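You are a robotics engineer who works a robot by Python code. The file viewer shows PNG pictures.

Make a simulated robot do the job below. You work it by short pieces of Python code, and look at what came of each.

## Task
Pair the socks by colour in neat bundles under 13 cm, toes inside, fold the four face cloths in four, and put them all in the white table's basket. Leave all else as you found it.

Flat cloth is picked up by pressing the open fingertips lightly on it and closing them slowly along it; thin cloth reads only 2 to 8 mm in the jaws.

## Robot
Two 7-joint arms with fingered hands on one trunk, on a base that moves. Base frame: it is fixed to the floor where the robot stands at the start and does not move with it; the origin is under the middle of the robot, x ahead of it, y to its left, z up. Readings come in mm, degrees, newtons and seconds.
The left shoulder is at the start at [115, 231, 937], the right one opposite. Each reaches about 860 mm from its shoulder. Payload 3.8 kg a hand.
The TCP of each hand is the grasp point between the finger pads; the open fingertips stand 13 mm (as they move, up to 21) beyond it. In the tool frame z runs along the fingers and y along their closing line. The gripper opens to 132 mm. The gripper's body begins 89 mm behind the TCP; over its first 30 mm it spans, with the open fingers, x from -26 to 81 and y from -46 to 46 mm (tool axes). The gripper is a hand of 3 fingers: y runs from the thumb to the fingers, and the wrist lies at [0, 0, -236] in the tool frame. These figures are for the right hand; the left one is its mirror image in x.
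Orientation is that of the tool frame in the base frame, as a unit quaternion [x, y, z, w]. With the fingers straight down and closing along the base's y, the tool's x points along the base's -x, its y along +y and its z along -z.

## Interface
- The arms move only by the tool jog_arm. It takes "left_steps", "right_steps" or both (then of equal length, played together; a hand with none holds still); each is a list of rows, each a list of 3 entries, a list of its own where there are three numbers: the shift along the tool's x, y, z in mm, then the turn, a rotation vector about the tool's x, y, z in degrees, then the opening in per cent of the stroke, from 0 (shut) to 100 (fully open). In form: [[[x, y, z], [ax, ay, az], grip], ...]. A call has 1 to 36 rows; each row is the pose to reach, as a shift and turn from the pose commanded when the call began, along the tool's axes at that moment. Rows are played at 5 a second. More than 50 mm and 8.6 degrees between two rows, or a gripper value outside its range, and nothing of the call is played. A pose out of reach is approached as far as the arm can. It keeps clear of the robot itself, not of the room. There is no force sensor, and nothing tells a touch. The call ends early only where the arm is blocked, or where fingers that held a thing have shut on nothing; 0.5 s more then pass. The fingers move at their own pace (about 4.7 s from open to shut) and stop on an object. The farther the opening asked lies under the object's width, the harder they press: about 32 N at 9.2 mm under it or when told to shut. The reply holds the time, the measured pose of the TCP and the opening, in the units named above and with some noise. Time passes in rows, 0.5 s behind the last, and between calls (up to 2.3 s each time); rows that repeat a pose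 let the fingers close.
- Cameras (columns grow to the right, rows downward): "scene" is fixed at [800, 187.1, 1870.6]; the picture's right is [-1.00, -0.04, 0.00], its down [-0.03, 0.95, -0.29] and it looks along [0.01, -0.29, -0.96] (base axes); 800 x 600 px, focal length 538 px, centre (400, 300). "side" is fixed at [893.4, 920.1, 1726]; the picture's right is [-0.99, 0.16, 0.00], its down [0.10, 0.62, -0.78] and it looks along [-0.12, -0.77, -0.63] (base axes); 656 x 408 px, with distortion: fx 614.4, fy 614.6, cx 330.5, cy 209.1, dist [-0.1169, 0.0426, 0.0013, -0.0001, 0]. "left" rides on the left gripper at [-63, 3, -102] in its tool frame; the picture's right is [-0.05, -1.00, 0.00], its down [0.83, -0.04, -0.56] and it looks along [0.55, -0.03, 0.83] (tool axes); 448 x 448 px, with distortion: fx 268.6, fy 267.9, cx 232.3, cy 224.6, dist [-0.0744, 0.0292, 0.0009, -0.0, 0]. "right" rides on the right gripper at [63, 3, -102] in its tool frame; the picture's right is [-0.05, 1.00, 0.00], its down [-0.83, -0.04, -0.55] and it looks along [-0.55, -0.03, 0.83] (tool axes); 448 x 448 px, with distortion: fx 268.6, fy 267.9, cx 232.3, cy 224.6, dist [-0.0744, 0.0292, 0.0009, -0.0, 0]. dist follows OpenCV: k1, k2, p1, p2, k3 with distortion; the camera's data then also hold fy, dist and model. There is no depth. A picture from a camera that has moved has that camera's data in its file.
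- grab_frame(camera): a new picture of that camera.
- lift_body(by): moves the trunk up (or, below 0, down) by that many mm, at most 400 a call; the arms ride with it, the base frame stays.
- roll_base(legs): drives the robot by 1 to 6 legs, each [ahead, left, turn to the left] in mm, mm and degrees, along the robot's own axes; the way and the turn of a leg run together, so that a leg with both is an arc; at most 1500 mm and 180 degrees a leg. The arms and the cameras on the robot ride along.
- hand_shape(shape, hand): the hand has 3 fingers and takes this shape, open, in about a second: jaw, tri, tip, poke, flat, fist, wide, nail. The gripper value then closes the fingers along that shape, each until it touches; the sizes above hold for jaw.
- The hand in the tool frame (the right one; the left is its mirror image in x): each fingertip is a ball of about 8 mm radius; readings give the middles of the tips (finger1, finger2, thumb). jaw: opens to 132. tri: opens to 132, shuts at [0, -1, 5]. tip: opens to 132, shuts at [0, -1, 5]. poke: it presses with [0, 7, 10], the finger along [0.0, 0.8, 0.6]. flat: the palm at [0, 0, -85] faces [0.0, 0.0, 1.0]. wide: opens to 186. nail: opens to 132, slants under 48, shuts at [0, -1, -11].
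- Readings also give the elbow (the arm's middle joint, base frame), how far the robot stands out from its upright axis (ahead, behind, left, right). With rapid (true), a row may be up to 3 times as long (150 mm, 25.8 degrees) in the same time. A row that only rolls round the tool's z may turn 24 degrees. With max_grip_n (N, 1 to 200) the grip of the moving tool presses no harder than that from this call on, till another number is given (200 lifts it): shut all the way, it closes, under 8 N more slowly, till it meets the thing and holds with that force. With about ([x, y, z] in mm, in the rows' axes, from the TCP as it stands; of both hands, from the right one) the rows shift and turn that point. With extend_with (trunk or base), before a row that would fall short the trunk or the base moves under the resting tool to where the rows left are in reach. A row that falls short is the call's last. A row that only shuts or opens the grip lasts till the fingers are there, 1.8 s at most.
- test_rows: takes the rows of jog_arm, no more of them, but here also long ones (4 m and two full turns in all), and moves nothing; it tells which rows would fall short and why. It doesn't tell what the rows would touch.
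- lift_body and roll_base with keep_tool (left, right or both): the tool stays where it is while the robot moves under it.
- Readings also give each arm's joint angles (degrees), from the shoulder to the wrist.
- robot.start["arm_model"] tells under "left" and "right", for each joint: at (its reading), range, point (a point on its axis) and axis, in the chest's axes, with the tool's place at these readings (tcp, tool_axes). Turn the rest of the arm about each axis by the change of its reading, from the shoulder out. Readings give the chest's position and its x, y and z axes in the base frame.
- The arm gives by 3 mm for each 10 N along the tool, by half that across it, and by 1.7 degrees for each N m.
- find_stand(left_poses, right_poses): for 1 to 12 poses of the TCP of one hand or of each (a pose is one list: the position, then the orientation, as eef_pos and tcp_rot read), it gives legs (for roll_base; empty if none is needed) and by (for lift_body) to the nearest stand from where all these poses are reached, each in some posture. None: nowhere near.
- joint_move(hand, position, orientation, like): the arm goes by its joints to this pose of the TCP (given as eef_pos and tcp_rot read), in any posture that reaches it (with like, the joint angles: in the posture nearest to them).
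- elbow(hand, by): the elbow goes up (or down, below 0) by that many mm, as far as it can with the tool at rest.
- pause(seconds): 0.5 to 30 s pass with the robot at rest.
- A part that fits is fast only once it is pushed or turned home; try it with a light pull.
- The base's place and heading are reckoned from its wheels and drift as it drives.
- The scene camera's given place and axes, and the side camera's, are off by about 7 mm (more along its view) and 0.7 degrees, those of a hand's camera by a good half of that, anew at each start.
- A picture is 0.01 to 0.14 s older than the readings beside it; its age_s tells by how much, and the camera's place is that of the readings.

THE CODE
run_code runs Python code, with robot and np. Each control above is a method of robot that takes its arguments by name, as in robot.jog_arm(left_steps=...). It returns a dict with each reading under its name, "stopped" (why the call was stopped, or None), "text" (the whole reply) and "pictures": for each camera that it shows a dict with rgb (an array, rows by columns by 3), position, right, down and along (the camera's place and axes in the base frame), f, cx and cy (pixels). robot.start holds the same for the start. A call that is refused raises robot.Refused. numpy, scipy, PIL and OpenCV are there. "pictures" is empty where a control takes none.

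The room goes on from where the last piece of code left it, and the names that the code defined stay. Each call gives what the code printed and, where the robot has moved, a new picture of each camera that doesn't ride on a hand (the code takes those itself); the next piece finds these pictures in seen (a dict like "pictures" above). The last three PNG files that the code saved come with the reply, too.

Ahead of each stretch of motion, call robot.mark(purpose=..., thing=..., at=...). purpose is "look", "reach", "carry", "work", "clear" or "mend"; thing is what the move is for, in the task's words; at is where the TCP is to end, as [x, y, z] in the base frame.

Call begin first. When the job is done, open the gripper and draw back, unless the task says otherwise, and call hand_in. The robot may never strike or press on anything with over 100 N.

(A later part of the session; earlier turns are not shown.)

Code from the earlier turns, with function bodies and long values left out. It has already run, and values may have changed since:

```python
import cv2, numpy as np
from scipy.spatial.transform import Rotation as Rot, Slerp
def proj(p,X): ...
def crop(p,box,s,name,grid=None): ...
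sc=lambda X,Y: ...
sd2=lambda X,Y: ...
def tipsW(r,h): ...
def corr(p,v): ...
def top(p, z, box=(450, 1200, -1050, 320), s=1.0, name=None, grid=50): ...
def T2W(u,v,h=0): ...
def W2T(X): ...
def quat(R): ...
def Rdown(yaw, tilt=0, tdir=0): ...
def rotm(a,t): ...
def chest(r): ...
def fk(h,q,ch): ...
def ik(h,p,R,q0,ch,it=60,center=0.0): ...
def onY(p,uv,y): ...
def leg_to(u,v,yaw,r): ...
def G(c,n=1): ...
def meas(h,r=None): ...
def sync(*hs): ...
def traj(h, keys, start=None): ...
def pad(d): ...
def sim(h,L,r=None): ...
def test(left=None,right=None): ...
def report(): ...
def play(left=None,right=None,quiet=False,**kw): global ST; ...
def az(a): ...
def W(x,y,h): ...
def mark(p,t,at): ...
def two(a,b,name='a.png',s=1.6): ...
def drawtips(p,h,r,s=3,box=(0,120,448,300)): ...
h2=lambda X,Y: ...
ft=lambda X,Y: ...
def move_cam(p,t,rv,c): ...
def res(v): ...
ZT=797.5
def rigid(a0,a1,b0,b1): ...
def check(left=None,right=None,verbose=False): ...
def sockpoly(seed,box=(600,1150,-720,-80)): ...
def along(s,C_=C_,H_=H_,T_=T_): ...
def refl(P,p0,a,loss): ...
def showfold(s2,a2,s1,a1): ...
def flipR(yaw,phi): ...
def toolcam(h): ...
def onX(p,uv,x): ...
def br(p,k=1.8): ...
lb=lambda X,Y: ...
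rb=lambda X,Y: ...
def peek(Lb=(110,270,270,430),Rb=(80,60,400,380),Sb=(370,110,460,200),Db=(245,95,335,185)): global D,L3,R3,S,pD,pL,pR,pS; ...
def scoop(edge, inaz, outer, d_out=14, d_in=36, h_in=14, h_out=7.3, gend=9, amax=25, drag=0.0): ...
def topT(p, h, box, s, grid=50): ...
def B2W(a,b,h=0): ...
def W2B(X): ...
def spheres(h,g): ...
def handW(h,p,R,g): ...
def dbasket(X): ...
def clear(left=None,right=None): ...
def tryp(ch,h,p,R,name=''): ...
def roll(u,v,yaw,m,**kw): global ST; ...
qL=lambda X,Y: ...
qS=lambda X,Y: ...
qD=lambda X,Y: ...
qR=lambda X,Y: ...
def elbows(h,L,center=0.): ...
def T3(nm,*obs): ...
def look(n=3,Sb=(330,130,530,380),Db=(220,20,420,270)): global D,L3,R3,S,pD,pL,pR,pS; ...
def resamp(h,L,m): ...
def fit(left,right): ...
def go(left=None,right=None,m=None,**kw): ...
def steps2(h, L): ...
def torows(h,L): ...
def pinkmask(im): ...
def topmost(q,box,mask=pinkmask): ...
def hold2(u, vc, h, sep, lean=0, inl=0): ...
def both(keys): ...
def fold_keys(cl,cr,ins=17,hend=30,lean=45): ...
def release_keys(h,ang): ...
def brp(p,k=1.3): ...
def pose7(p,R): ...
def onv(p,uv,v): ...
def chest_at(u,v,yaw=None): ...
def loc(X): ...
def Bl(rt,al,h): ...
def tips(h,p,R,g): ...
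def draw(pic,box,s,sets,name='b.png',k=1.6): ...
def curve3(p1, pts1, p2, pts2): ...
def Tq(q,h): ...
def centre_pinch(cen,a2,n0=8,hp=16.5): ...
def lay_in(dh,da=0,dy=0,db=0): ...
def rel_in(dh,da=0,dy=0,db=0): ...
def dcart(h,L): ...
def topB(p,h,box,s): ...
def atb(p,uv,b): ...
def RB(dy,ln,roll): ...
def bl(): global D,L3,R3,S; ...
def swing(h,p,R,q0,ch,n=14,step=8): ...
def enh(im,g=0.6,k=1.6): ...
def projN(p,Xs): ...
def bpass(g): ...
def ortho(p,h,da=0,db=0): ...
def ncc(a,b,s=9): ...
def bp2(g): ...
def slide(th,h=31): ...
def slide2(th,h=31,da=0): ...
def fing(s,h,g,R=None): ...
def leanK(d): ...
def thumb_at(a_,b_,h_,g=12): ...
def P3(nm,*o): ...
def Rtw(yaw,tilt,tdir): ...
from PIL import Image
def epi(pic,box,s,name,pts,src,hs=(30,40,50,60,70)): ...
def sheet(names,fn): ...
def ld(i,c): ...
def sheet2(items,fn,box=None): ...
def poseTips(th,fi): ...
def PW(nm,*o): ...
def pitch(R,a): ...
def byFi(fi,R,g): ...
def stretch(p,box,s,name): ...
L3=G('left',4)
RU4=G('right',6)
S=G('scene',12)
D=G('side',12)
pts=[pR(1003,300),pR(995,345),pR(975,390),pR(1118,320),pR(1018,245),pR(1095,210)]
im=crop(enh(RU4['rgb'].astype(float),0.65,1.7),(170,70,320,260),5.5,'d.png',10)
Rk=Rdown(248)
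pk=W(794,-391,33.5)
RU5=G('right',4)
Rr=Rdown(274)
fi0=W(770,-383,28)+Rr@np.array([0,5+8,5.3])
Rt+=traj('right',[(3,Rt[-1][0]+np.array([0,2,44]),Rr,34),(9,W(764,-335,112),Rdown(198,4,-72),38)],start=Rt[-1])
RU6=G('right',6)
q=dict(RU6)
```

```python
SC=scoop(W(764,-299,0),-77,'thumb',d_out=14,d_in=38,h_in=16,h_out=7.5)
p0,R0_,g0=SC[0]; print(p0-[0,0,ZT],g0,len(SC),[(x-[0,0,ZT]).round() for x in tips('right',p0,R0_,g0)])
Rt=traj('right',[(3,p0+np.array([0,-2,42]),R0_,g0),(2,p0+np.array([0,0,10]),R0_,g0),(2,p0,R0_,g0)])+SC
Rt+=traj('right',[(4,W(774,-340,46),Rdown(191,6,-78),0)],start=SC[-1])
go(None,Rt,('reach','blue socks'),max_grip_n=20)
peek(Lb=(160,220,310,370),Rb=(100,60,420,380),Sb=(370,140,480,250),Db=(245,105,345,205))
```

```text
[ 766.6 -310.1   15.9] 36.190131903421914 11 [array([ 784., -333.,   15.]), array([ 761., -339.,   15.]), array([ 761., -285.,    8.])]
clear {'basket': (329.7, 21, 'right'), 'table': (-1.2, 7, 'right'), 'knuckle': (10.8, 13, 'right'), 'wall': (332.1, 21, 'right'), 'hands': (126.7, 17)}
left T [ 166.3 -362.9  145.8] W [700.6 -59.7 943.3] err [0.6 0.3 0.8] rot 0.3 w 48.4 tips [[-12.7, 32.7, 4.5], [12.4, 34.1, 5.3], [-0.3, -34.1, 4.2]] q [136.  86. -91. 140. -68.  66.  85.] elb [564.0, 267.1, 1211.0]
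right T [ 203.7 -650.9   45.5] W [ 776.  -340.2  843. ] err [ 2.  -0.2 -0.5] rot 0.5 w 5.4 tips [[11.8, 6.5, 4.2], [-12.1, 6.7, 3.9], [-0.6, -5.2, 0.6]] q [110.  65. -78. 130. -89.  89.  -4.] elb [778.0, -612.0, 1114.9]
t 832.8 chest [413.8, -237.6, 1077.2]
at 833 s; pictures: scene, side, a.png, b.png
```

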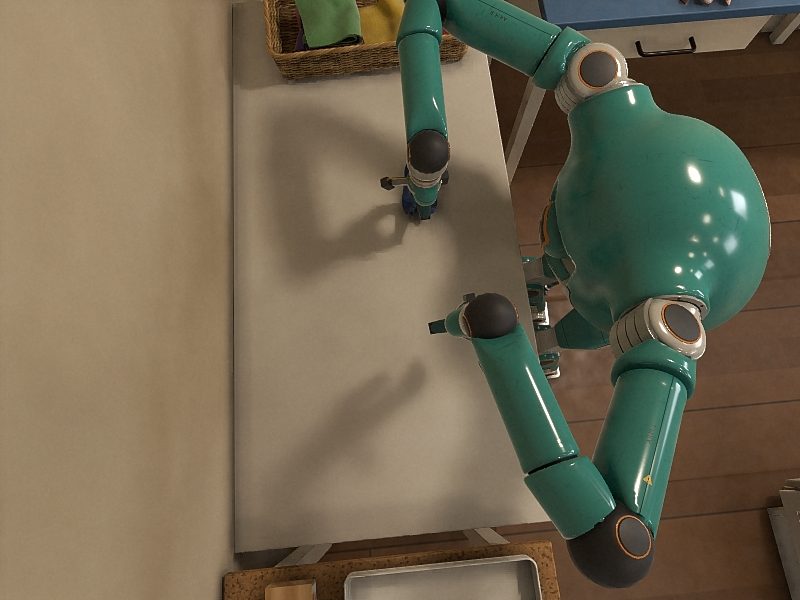

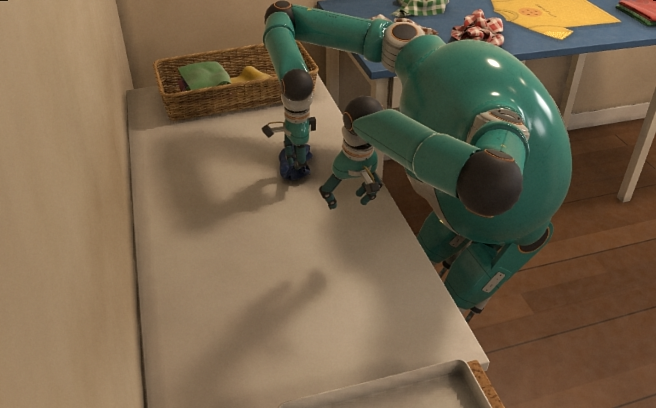

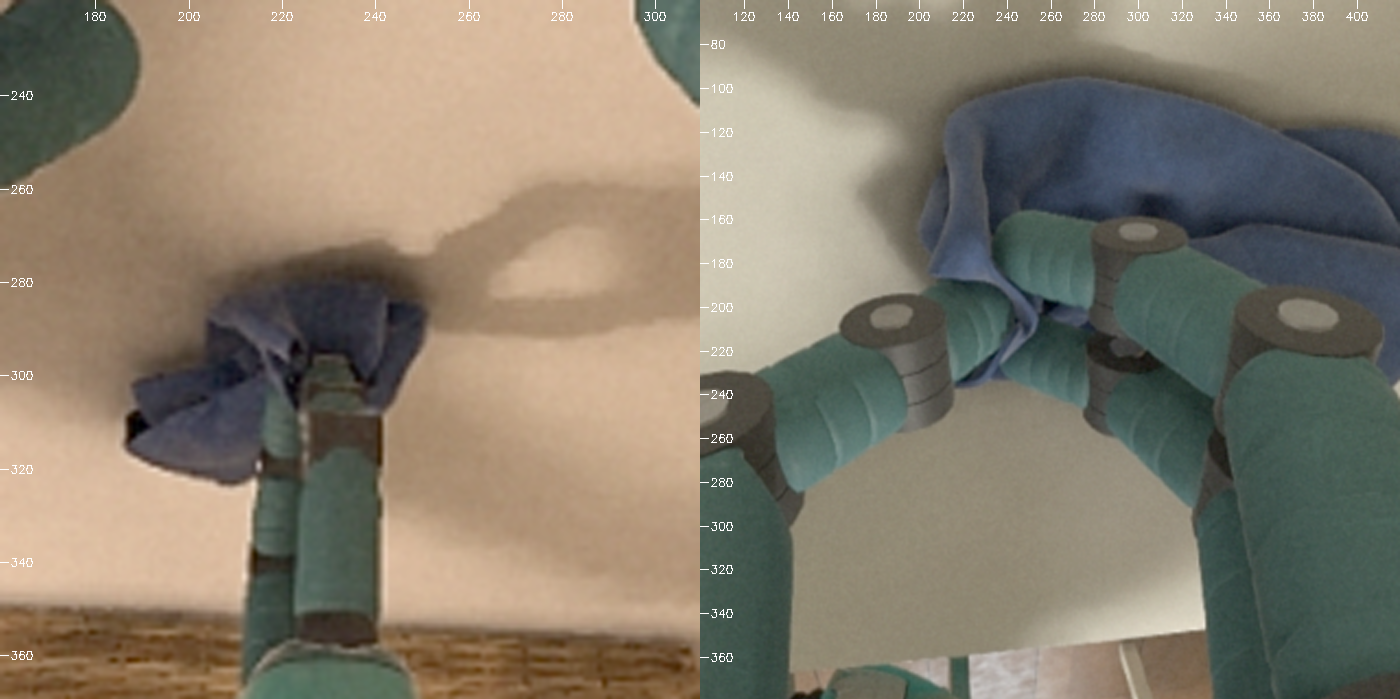

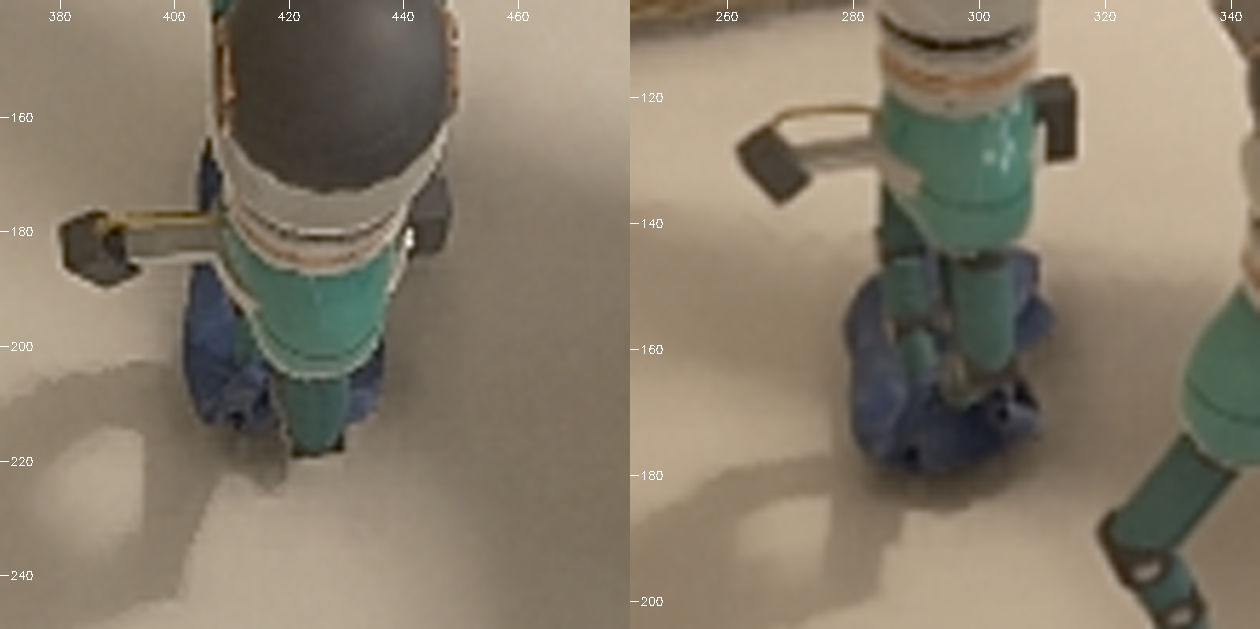

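```python
Rt=traj('right',[(3,W(776,-360,78),Rdown(188,8,98),0),(3,W(777,-408,96),Rdown(184,30,94),0),(4,W(776,-462,76),Rdown(178,54,88),0),(3,W(775,-484,54),Rdown(176,62,86),0)])
go(None,Rt,('work','blue socks'))
peek(Lb=(160,240,290,370),Rb=(80,20,420,360),Sb=(380,120,470,210),Db=(245,100,335,190))
```

```text
clear {'basket': (29.0, 12, 'right'), 'table': (29.0, 12, 'right'), 'knuckle': (29.0, 12, 'right'), 'wall': (331.5, 1, 'right'), 'hands': (218.5, 0)}
left T [ 166.3 -363.3  145.9] W [700.7 -60.1 943.4] err [ 0.7 -0.1  0.9] rot 0.4 w 48.4 tips [[-12.7, 32.7, 4.5], [12.4, 34.1, 5.3], [-0.3, -34.1, 4.2]] q [135.  86. -92. 140. -68.  66.  85.] elb [564.9, 266.9, 1212.2]
right T [ 185.3 -794.    53.5] W [ 776.9 -484.5  851. ] err [ 1.9 -0.5 -0.5] rot 0.1 w 4.2 tips [[11.8, 6.5, 4.2], [-12.1, 6.7, 3.9], [-0.6, -5.2, 0.6]] q [  81.  115.  -96.  118.    1.   48. -125.] elb [558.0, -769.9, 1167.1]
t 835.6 chest [413.1, -237.9, 1079.2]
at 837 s; pictures: scene, side, a.png, b.png
```

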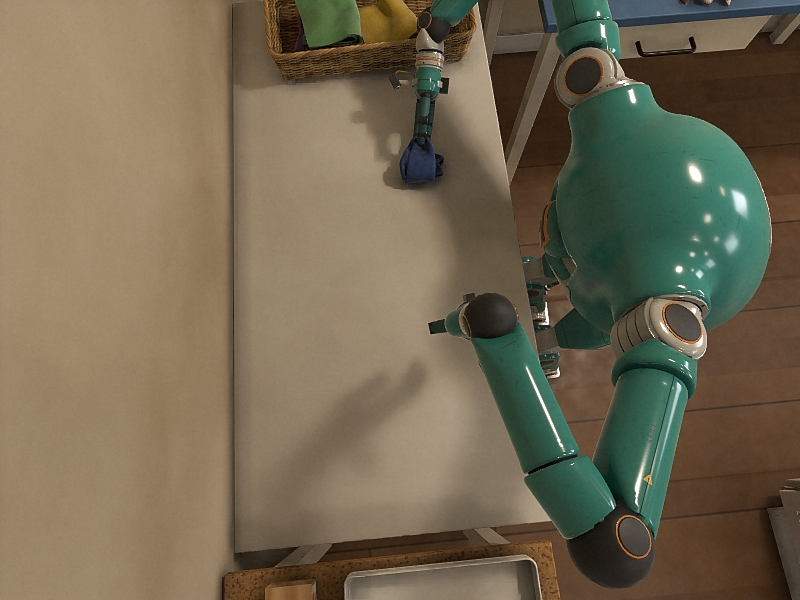

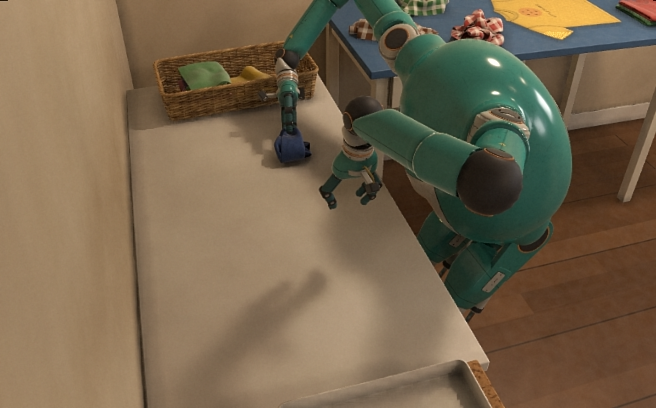

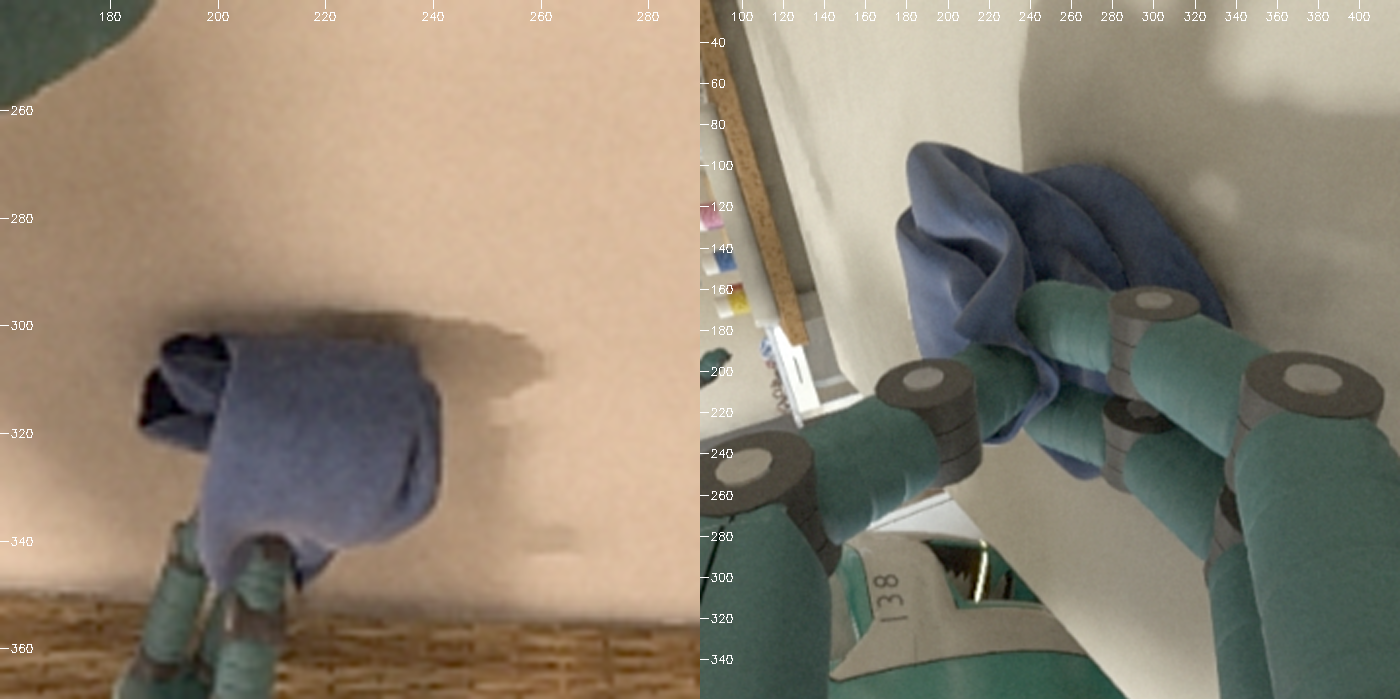

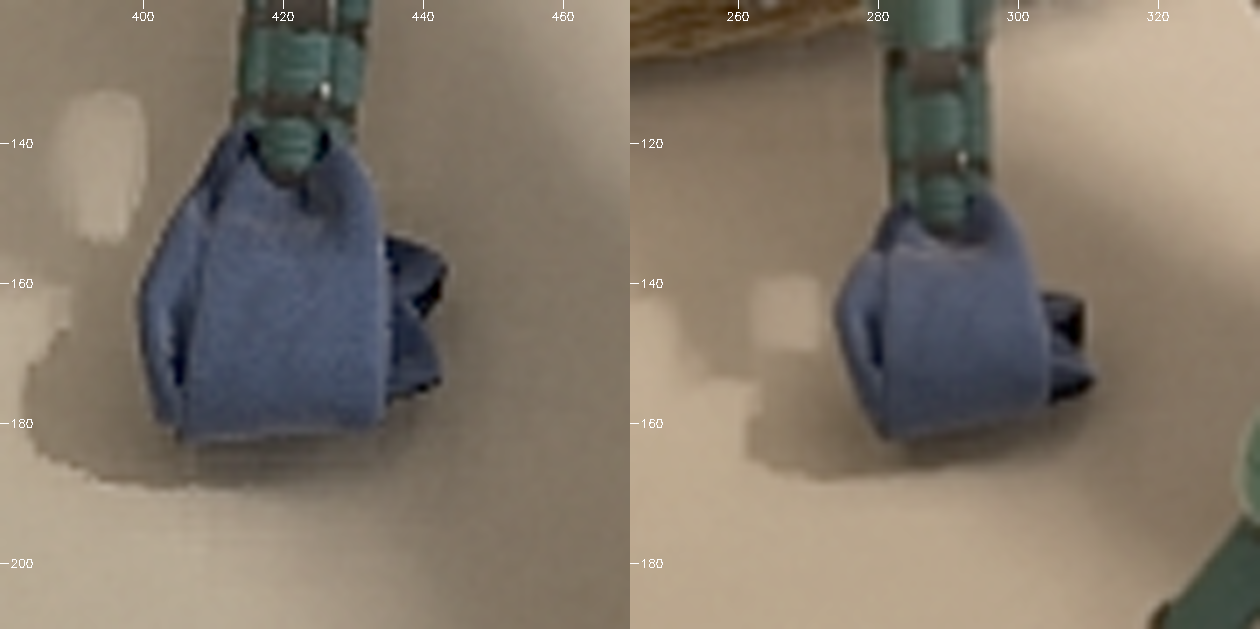

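```python
import inspect
L3=G('left',2);R3=G('right',2);S=G('scene',2);D=G('side',2)
for nm,p in (('L',L3),('R',R3),('S',S),('D',D)):
    print(nm, proj(p,W(773,-450,25)))
Image.fromarray(np.hstack([br(L3,1.5),br(R3,1.5)])).save('a.png')
Image.fromarray(S['rgb']).save('b.png')
```

```text
L [211.7 316.8]
R [251.7 174.6]
S [422.9 163.3]
D [293.3 147.6]
at 837 s; pictures: a.png, b.png
```

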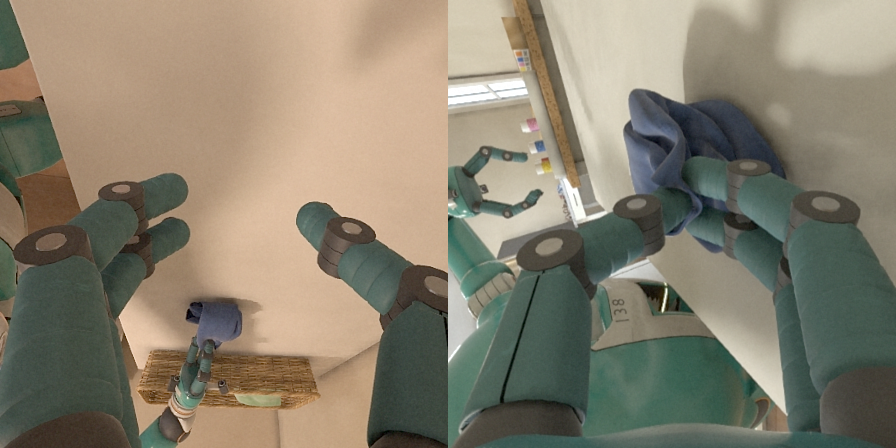

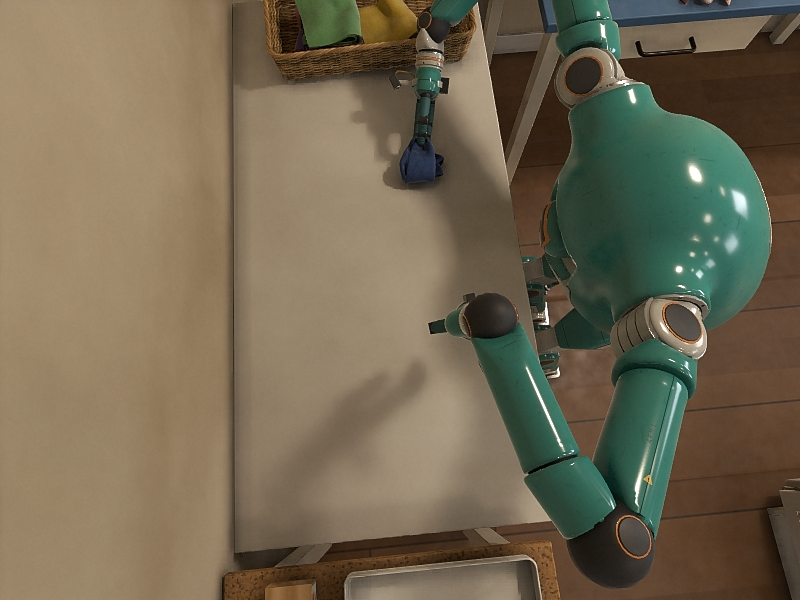

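```python
peek(Lb=(160,280,270,390),Rb=(140,60,400,320),Sb=(385,120,460,195),Db=(260,110,330,180))
Rr=Rdown(176,62,86)
Rt=traj('right',[(2,W(775,-486,47),Rr,0),(4,W(775,-486,47),Rr,22),(4,W(773,-512,62),Rdown(176,58,86),34),(5,W(772,-510,105),Rdown(175,35,86),60),(5,W(772,-465,135),Rdown(174,0,86),100)])
print(clear(None,Rt), check(None,Rt))
for i in (1,5,9,14): print([ (t-[0,0,ZT]).round() for t in tips('right',*Rt[i])])
```

```text
{'basket': (21.9, 1, 'right'), 'table': (15.6, 5, 'right'), 'knuckle': (15.6, 5, 'right'), 'wall': (352.5, 19, 'right'), 'hands': (315.6, 19)} True
[array([ 787., -486.,   37.]), array([ 763., -484.,   37.]), array([ 776., -478.,   53.])]
[array([ 787., -491.,   28.]), array([ 763., -489.,   28.]), array([ 776., -473.,   62.])]
[array([ 784., -522.,   38.]), array([ 760., -520.,   38.]), array([ 774., -495.,   81.])]
[array([ 781., -539.,   79.]), array([ 757., -537.,   79.]), array([ 775., -476.,  124.])]
at 837 s; pictures: scene, side, a.png, b.png
```

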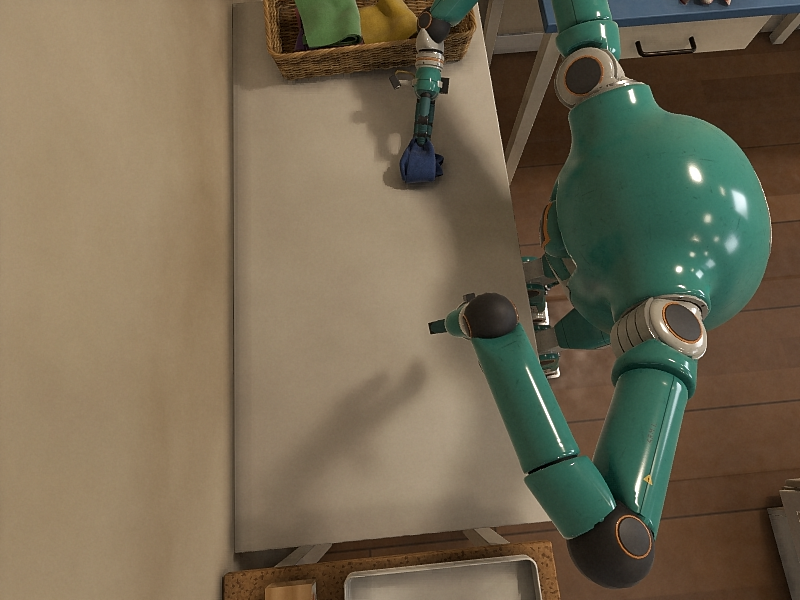

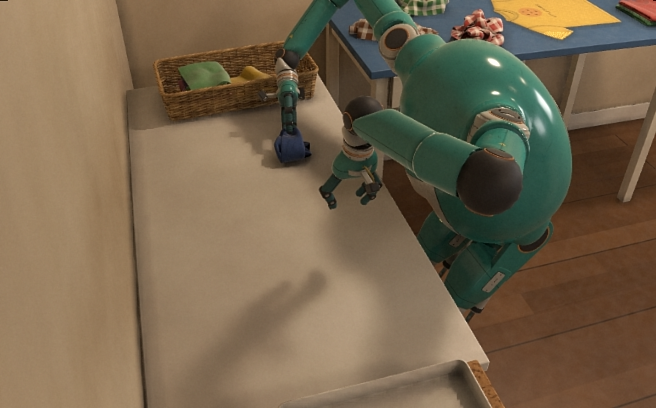

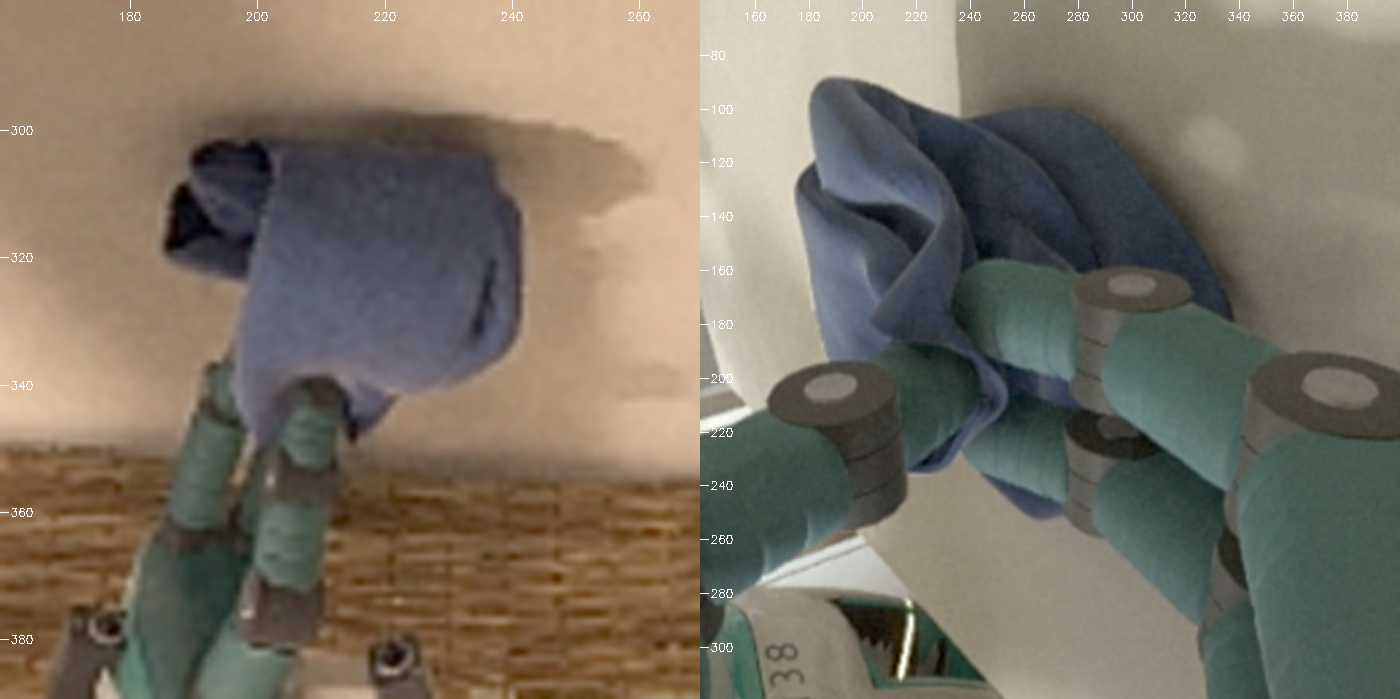

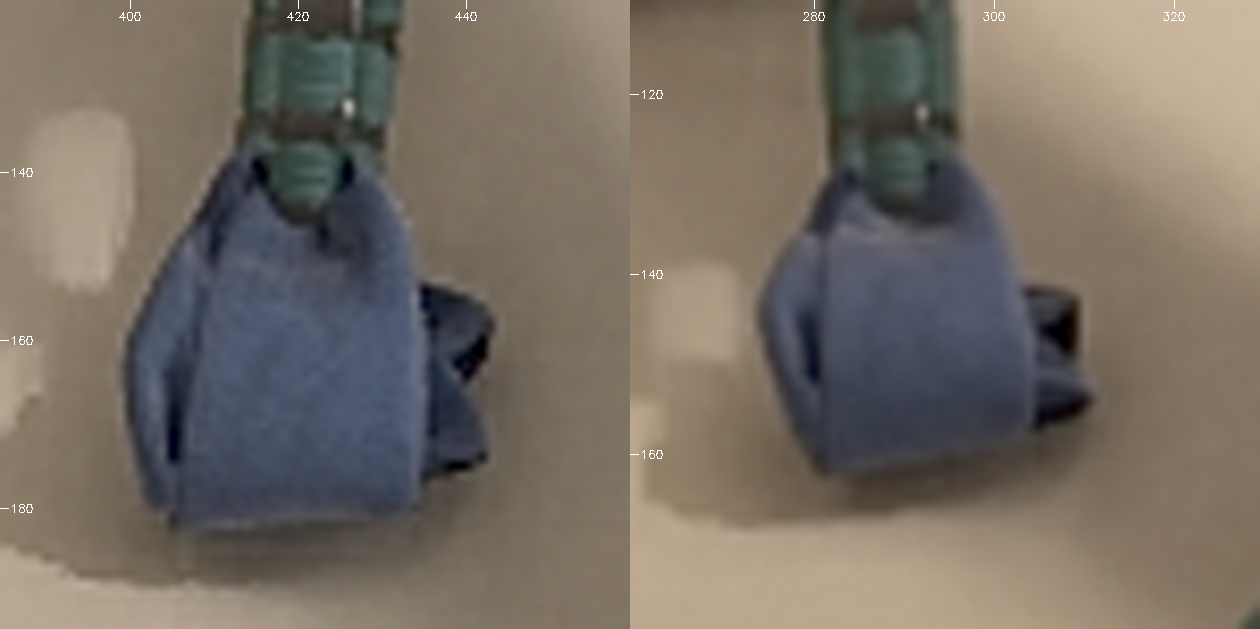

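```python
Rt=traj('right',[(2,W(775,-486,46),Rr,0),(4,W(775,-486,46),Rr,22),(4,W(773,-514,58),Rdown(176,59,86),34),(5,W(772,-512,108),Rdown(175,35,86),62),(5,W(772,-462,135),Rdown(174,0,86),100)])
r=go(None,Rt,('clear','blue socks'),max_grip_n=200)
peek(Lb=(160,280,270,390),Rb=(100,60,400,360),Sb=(385,120,460,195),Db=(260,110,330,180))
```

```text
clear {'basket': (21.1, 5, 'right'), 'table': (14.6, 5, 'right'), 'knuckle': (14.6, 5, 'right'), 'wall': (352.1, 19, 'right'), 'hands': (312.8, 19)}
left T [ 166.1 -363.   145.8] W [700.5 -59.9 943.3] err [0.5 0.1 0.8] rot 0.4 w 48.4 tips [[-12.7, 32.7, 4.5], [12.4, 34.1, 5.3], [-0.3, -34.1, 4.2]] q [135.  86. -92. 140. -68.  66.  85.] elb [565.0, 267.1, 1214.0]
right T [ 184.6 -770.7  134.7] W [ 773.1 -461.5  932.2] err [ 1.1  0.5 -0.3] rot 0.2 w 96.0 tips [[12.0, 57.4, 5.2], [-12.5, 57.8, 4.8], [-0.2, -59.3, 3.8]] q [ 88.  94. -43. 134. -74.  95. -11.] elb [659.0, -736.0, 1133.9]
t 841.6 chest [412.8, -237.9, 1080.5]
at 842 s; pictures: scene, side, a.png, b.png
```

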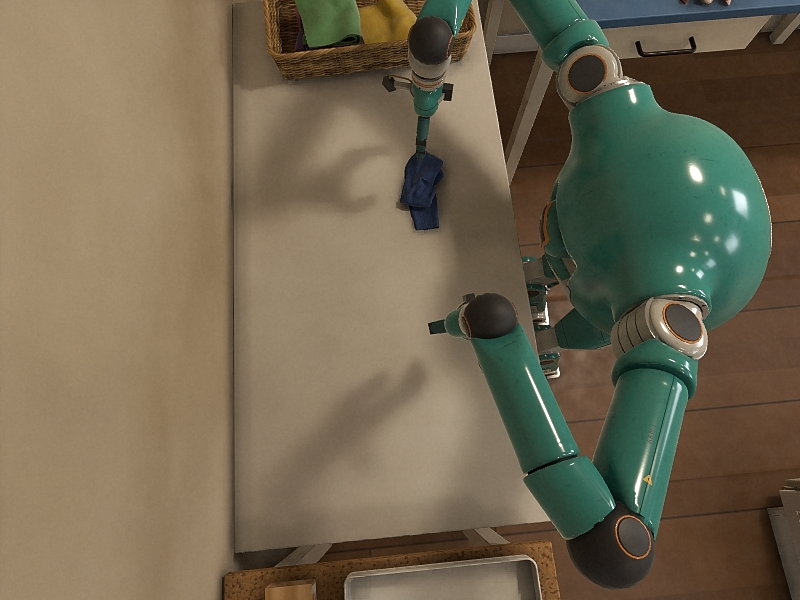

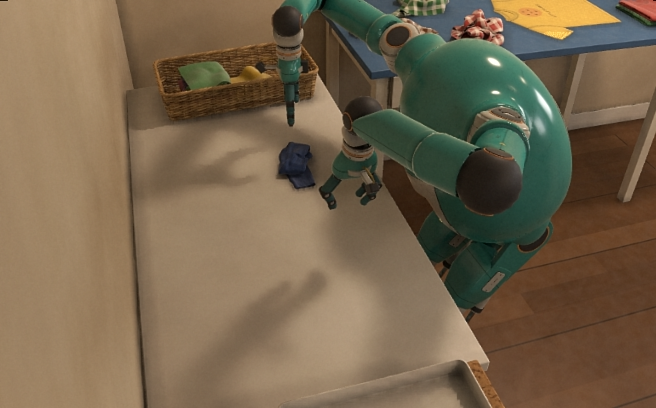

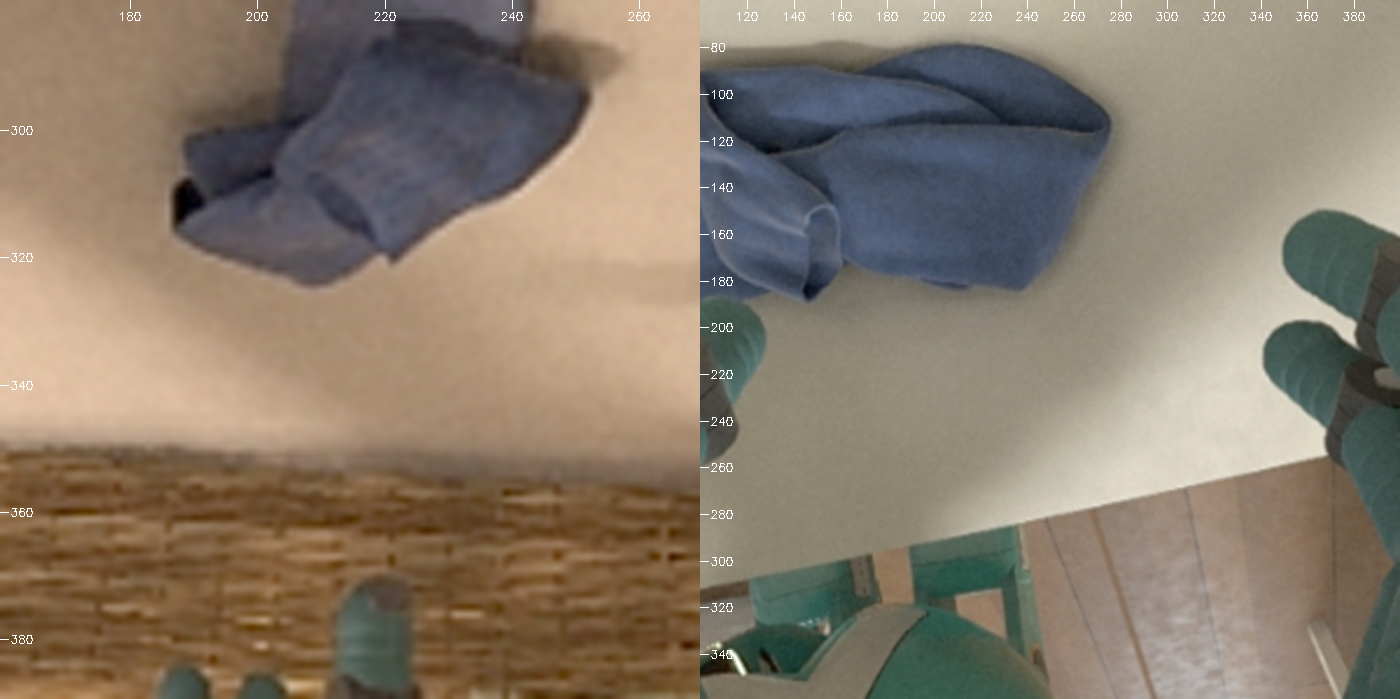

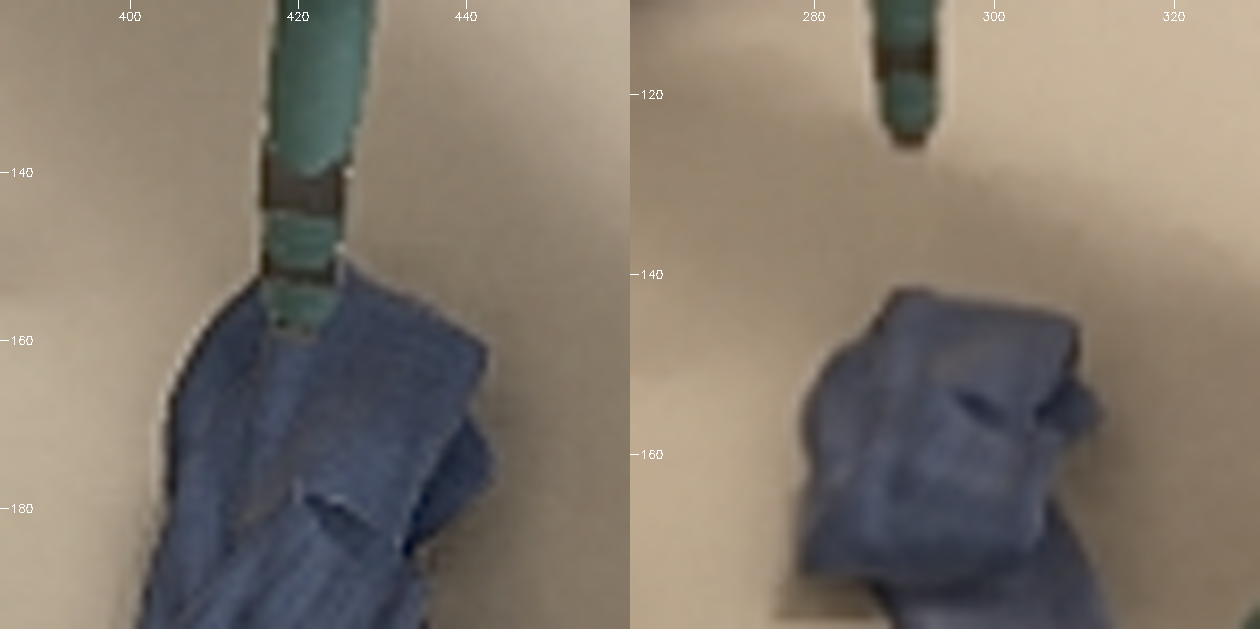

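```python
peek(Lb=(160,220,280,340),Rb=(0,20,300,320),Sb=(380,140,475,235),Db=(265,130,330,195))
```

```text
at 842 s; pictures: a.png, b.png
```

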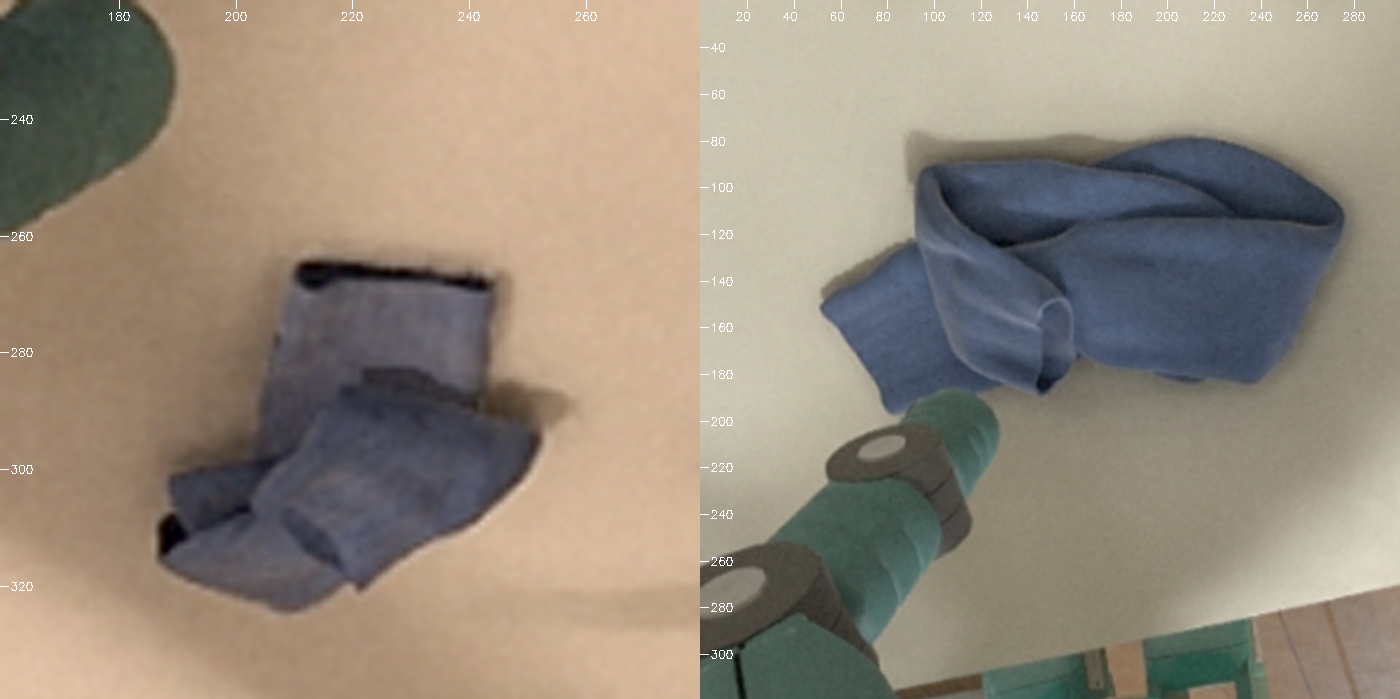

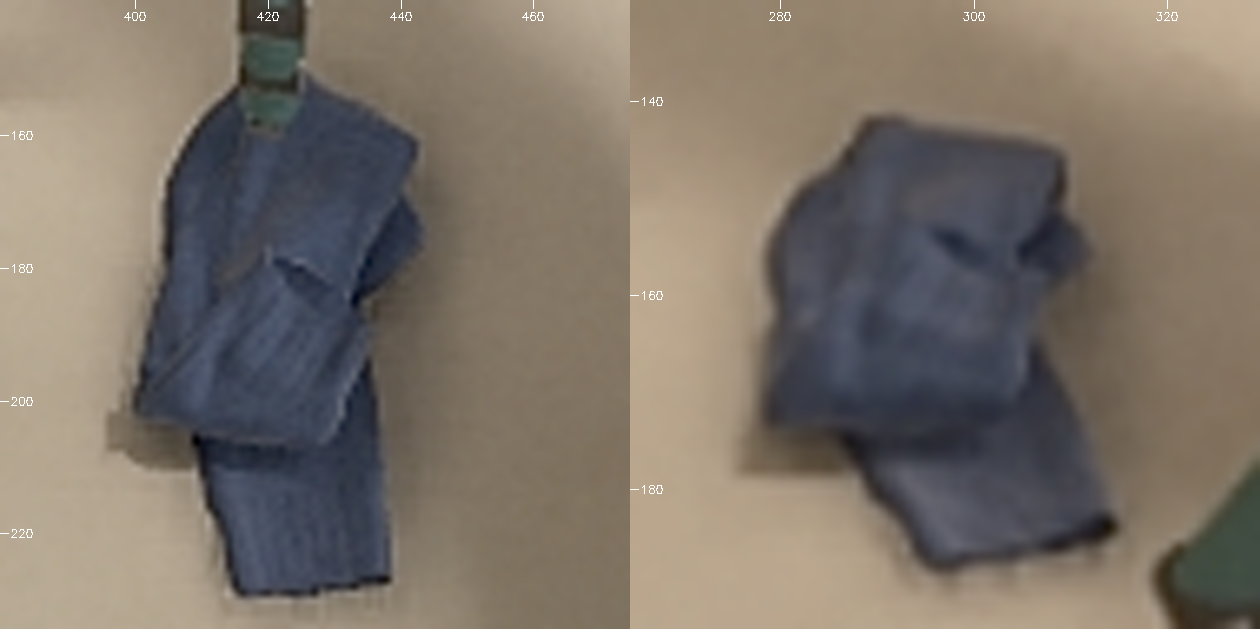

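```python
PW('outer cuff far',(L3,pL(495,285)),(S,pS(237,595)),(D,pD(935,568)),(R3,pR(822,305)))
PW('outer cuff near',(L3,pL(298,265)),(S,pS(391,580)),(D,pD(1115,525)),(R3,pR(888,413)))
PW('inner loop far',(L3,pL(540,432)),(S,pS(135,413)),(D,pD(765,425)),(R3,pR(925,170)))
PW('inner cuff far',(L3,pL(360,588)),(S,pS(268,250)),(R3,pR(1055,298)))
PW('inner cuff near',(L3,pL(283,510)),(S,pS(352,303)),(R3,pR(1042,393)))
PW('nose far',(S,pS(305,75)),(D,pD(880,118)),(R3,pR(1343,212)),(L3,pL(290,610)))
PW('nose near',(S,pS(417,145)),(D,pD(1063,152)),(R3,pR(1255,382)),(L3,pL(160,555)))
im,_=top(R3,ZT+20,box=(690,860,-530,-290),s=4,grid=20); im2,_=top(S,ZT+20,box=(690,860,-530,-290),s=4,grid=20)
Image.fromarray(np.vstack([br({'rgb':im},1.4),br({'rgb':im2},1.4)])).save('a.png')
```

```text
outer cuff far [ 784. -297.] 8 [1.7, 1.0, 2.0, 1.2]
outer cuff near [ 735. -303.] 10 [0.4, 0.8, 0.7, 0.5]
inner loop far [ 821. -360.] 12 [1.7, 0.3, 1.9, 0.2]
inner cuff far [ 780. -402.] 49 [0.7, 0.7, 1.1]
inner cuff near [ 750. -385.] 40 [3.5, 2.8, 3.2]
nose far [ 777. -493.] 18 [10.5, 0.4, 8.9, 4.5]
nose near [ 729. -458.] 23 [0.3, 0.3, 1.3, 1.7]
at 842 s; pictures: a.png
```

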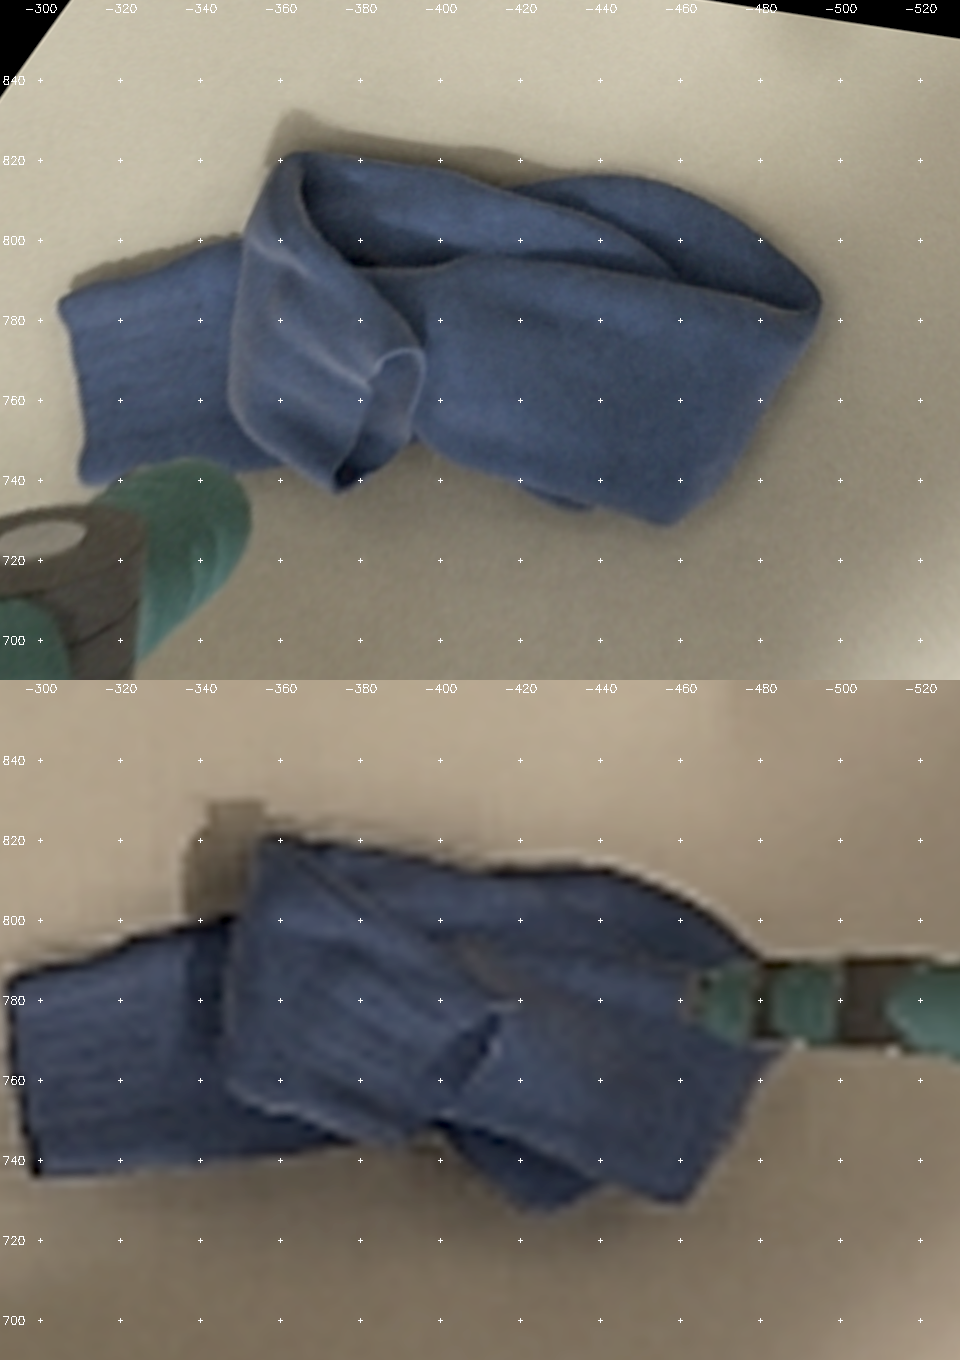

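```python
def flipR(theta,beta,off=15):
    # hand orientation when the gripped end has been turned over by theta about x; beta: hand tilt in the cloth's own frame
    R0=Rdown(180-off,beta,90-off)
    return Rot.from_euler('x',-theta,degrees=True).as_matrix()@R0
for th,be in ((0,45),(45,62),(90,90),(135,118),(180,145),(180,135),(180,125)):
    R=flipR(th,be); print(th,be,'z',R[:,2].round(2),'y',R[:,1].round(2))
Rp=Rdown(168,40,78)
A=traj('right',[(7,byFi(W(766,-432,49),Rp,55),Rp,55),(5,byFi(W(775,-335,42),Rp,55),Rp,55),(2,byFi(W(775,-315,42),Rp,55),Rp,55),(3,byFi(W(772,-370,70),Rp,55),Rp,55),(5,byFi(W(762,-500,60),flipR(0,35),55),flipR(0,35),55)])
print(clear(None,A),check(None,A))
for be in (145,135,125):
    T=traj('right',[(3,W(768,-470,22),flipR(0,40),0),(5,W(768,-410,80),flipR(70,80),0),(5,W(768,-340,80),flipR(130,112),0),(4,W(768,-300,42),flipR(180,be),0)],start=A[-1])
    print(be,clear(None,A[::2]+T),check(None,resamp('right',A[::2]+T,36)))
```

```text
0 45 z [ 0.2  0.7 -0.7] y [-0.2 -0.7 -0.7]
45 62 z [ 0.2  0.3 -0.9] y [-0.1 -0.9 -0.3]
90 90 z [ 0.3  0.  -1. ] y [-0. -1. -0.]
135 118 z [ 0.2 -0.3 -0.9] y [ 0.1 -0.9  0.3]
180 145 z [ 0.1 -0.6 -0.8] y [ 0.2 -0.8  0.6]
180 135 z [ 0.2 -0.7 -0.7] y [ 0.2 -0.7  0.7]
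180 125 z [ 0.2 -0.8 -0.6] y [ 0.1 -0.6  0.8]
{'basket': (154.3, 21, 'right'), 'table': (34.2, 11, 'right'), 'knuckle': (41.0, 11, 'right'), 'wall': (346.9, 13, 'right'), 'hands': (203.6, 13)} True
right 36 rows, max step 47.3 mm 9.0 deg
right sim err 161.0@35 qmin [-60.  86. -64. 122. -97.  22. -75.] qmax [ 86. 147.  92. 144. -38.  97.   8.] elbow zmin 1066
right hand would fall short: row 29, 30, 31, 32, 33, 34, 35, 36 (row 29: joint 2 at its end (1 is at the shoulder); short by 4.0 mm and 2.0 degrees; another posture of the arm reaches the last pose; with extend_with the robot looks for a place from which the rows are in reach)
right fingertips at the last pose, as now bent (base frame): [[794.0, -346.0, 868.0], [771.0, -352.0, 868.0], [758.0, -256.0, 802.0]]
145 {'basket': (108.7, 13, 'right'), 'table': (3.7, 13, 'right'), 'knuckle': (7.3, 13, 'right'), 'wall': (340.1, 27, 'right'), 'hands': (51.5, 27)} False
right 36 rows, max step 47.3 mm 9.0 deg
right sim err 190.8@35 qmin [-60.  86. -64. 121. -97.  22. -75.] qmax [ 86. 147.  92. 144. -38. 102.  10.] elbow zmin 1066
right hand would fall short: row 29, 30, 31, 32, 33, 34, 35, 36 (row 29: joint 2 at its end (1 is at the shoulder); short by 4.0 mm and 2.0 degrees; another posture of the arm reaches the last pose; with extend_with the robot looks for a place from which the rows are in reach)
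right fingertips at the last pose, as now bent (base frame): [[793.0, -340.0, 876.0], [769.0, -346.0, 876.0], [760.0, -262.0, 794.0]]
135 {'basket': (108.7, 13, 'right'), 'table': (3.7, 13, 'right'), 'knuckle': (7.3, 13, 'right'), 'wall': (342.0, 27, 'right'), 'hands': (38.8, 27)} False
right 36 rows, max step 47.3 mm 9.0 deg
right sim err 238.1@35 qmin [-49.  86. -64. 119. -97.  22. -75.] qmax [ 86. 147.  80. 144. -38. 101.  17.] elbow zmin 1066
right hand would fall short: row 29, 30, 31, 32, 33, 34, 35, 36 (row 29: joint 2 at its end (1 is at the shoulder); short by 4.0 mm and 2.0 degrees; another posture of the arm reaches the last pose; with extend_with the robot looks for a place from which the rows are in reach)
right fingertips at the last pose, as now bent (base frame): [[791.0, -333.0, 883.0], [768.0, -339.0, 883.0], [762.0, -271.0, 788.0]]
125 {'basket': (108.7, 13, 'right'), 'table': (3.7, 13, 'right'), 'knuckle': (7.3, 13, 'right'), 'wall': (343.6, 27, 'right'), 'hands': (13.7, 27)} False
at 842 s; pictures: scene, side
```

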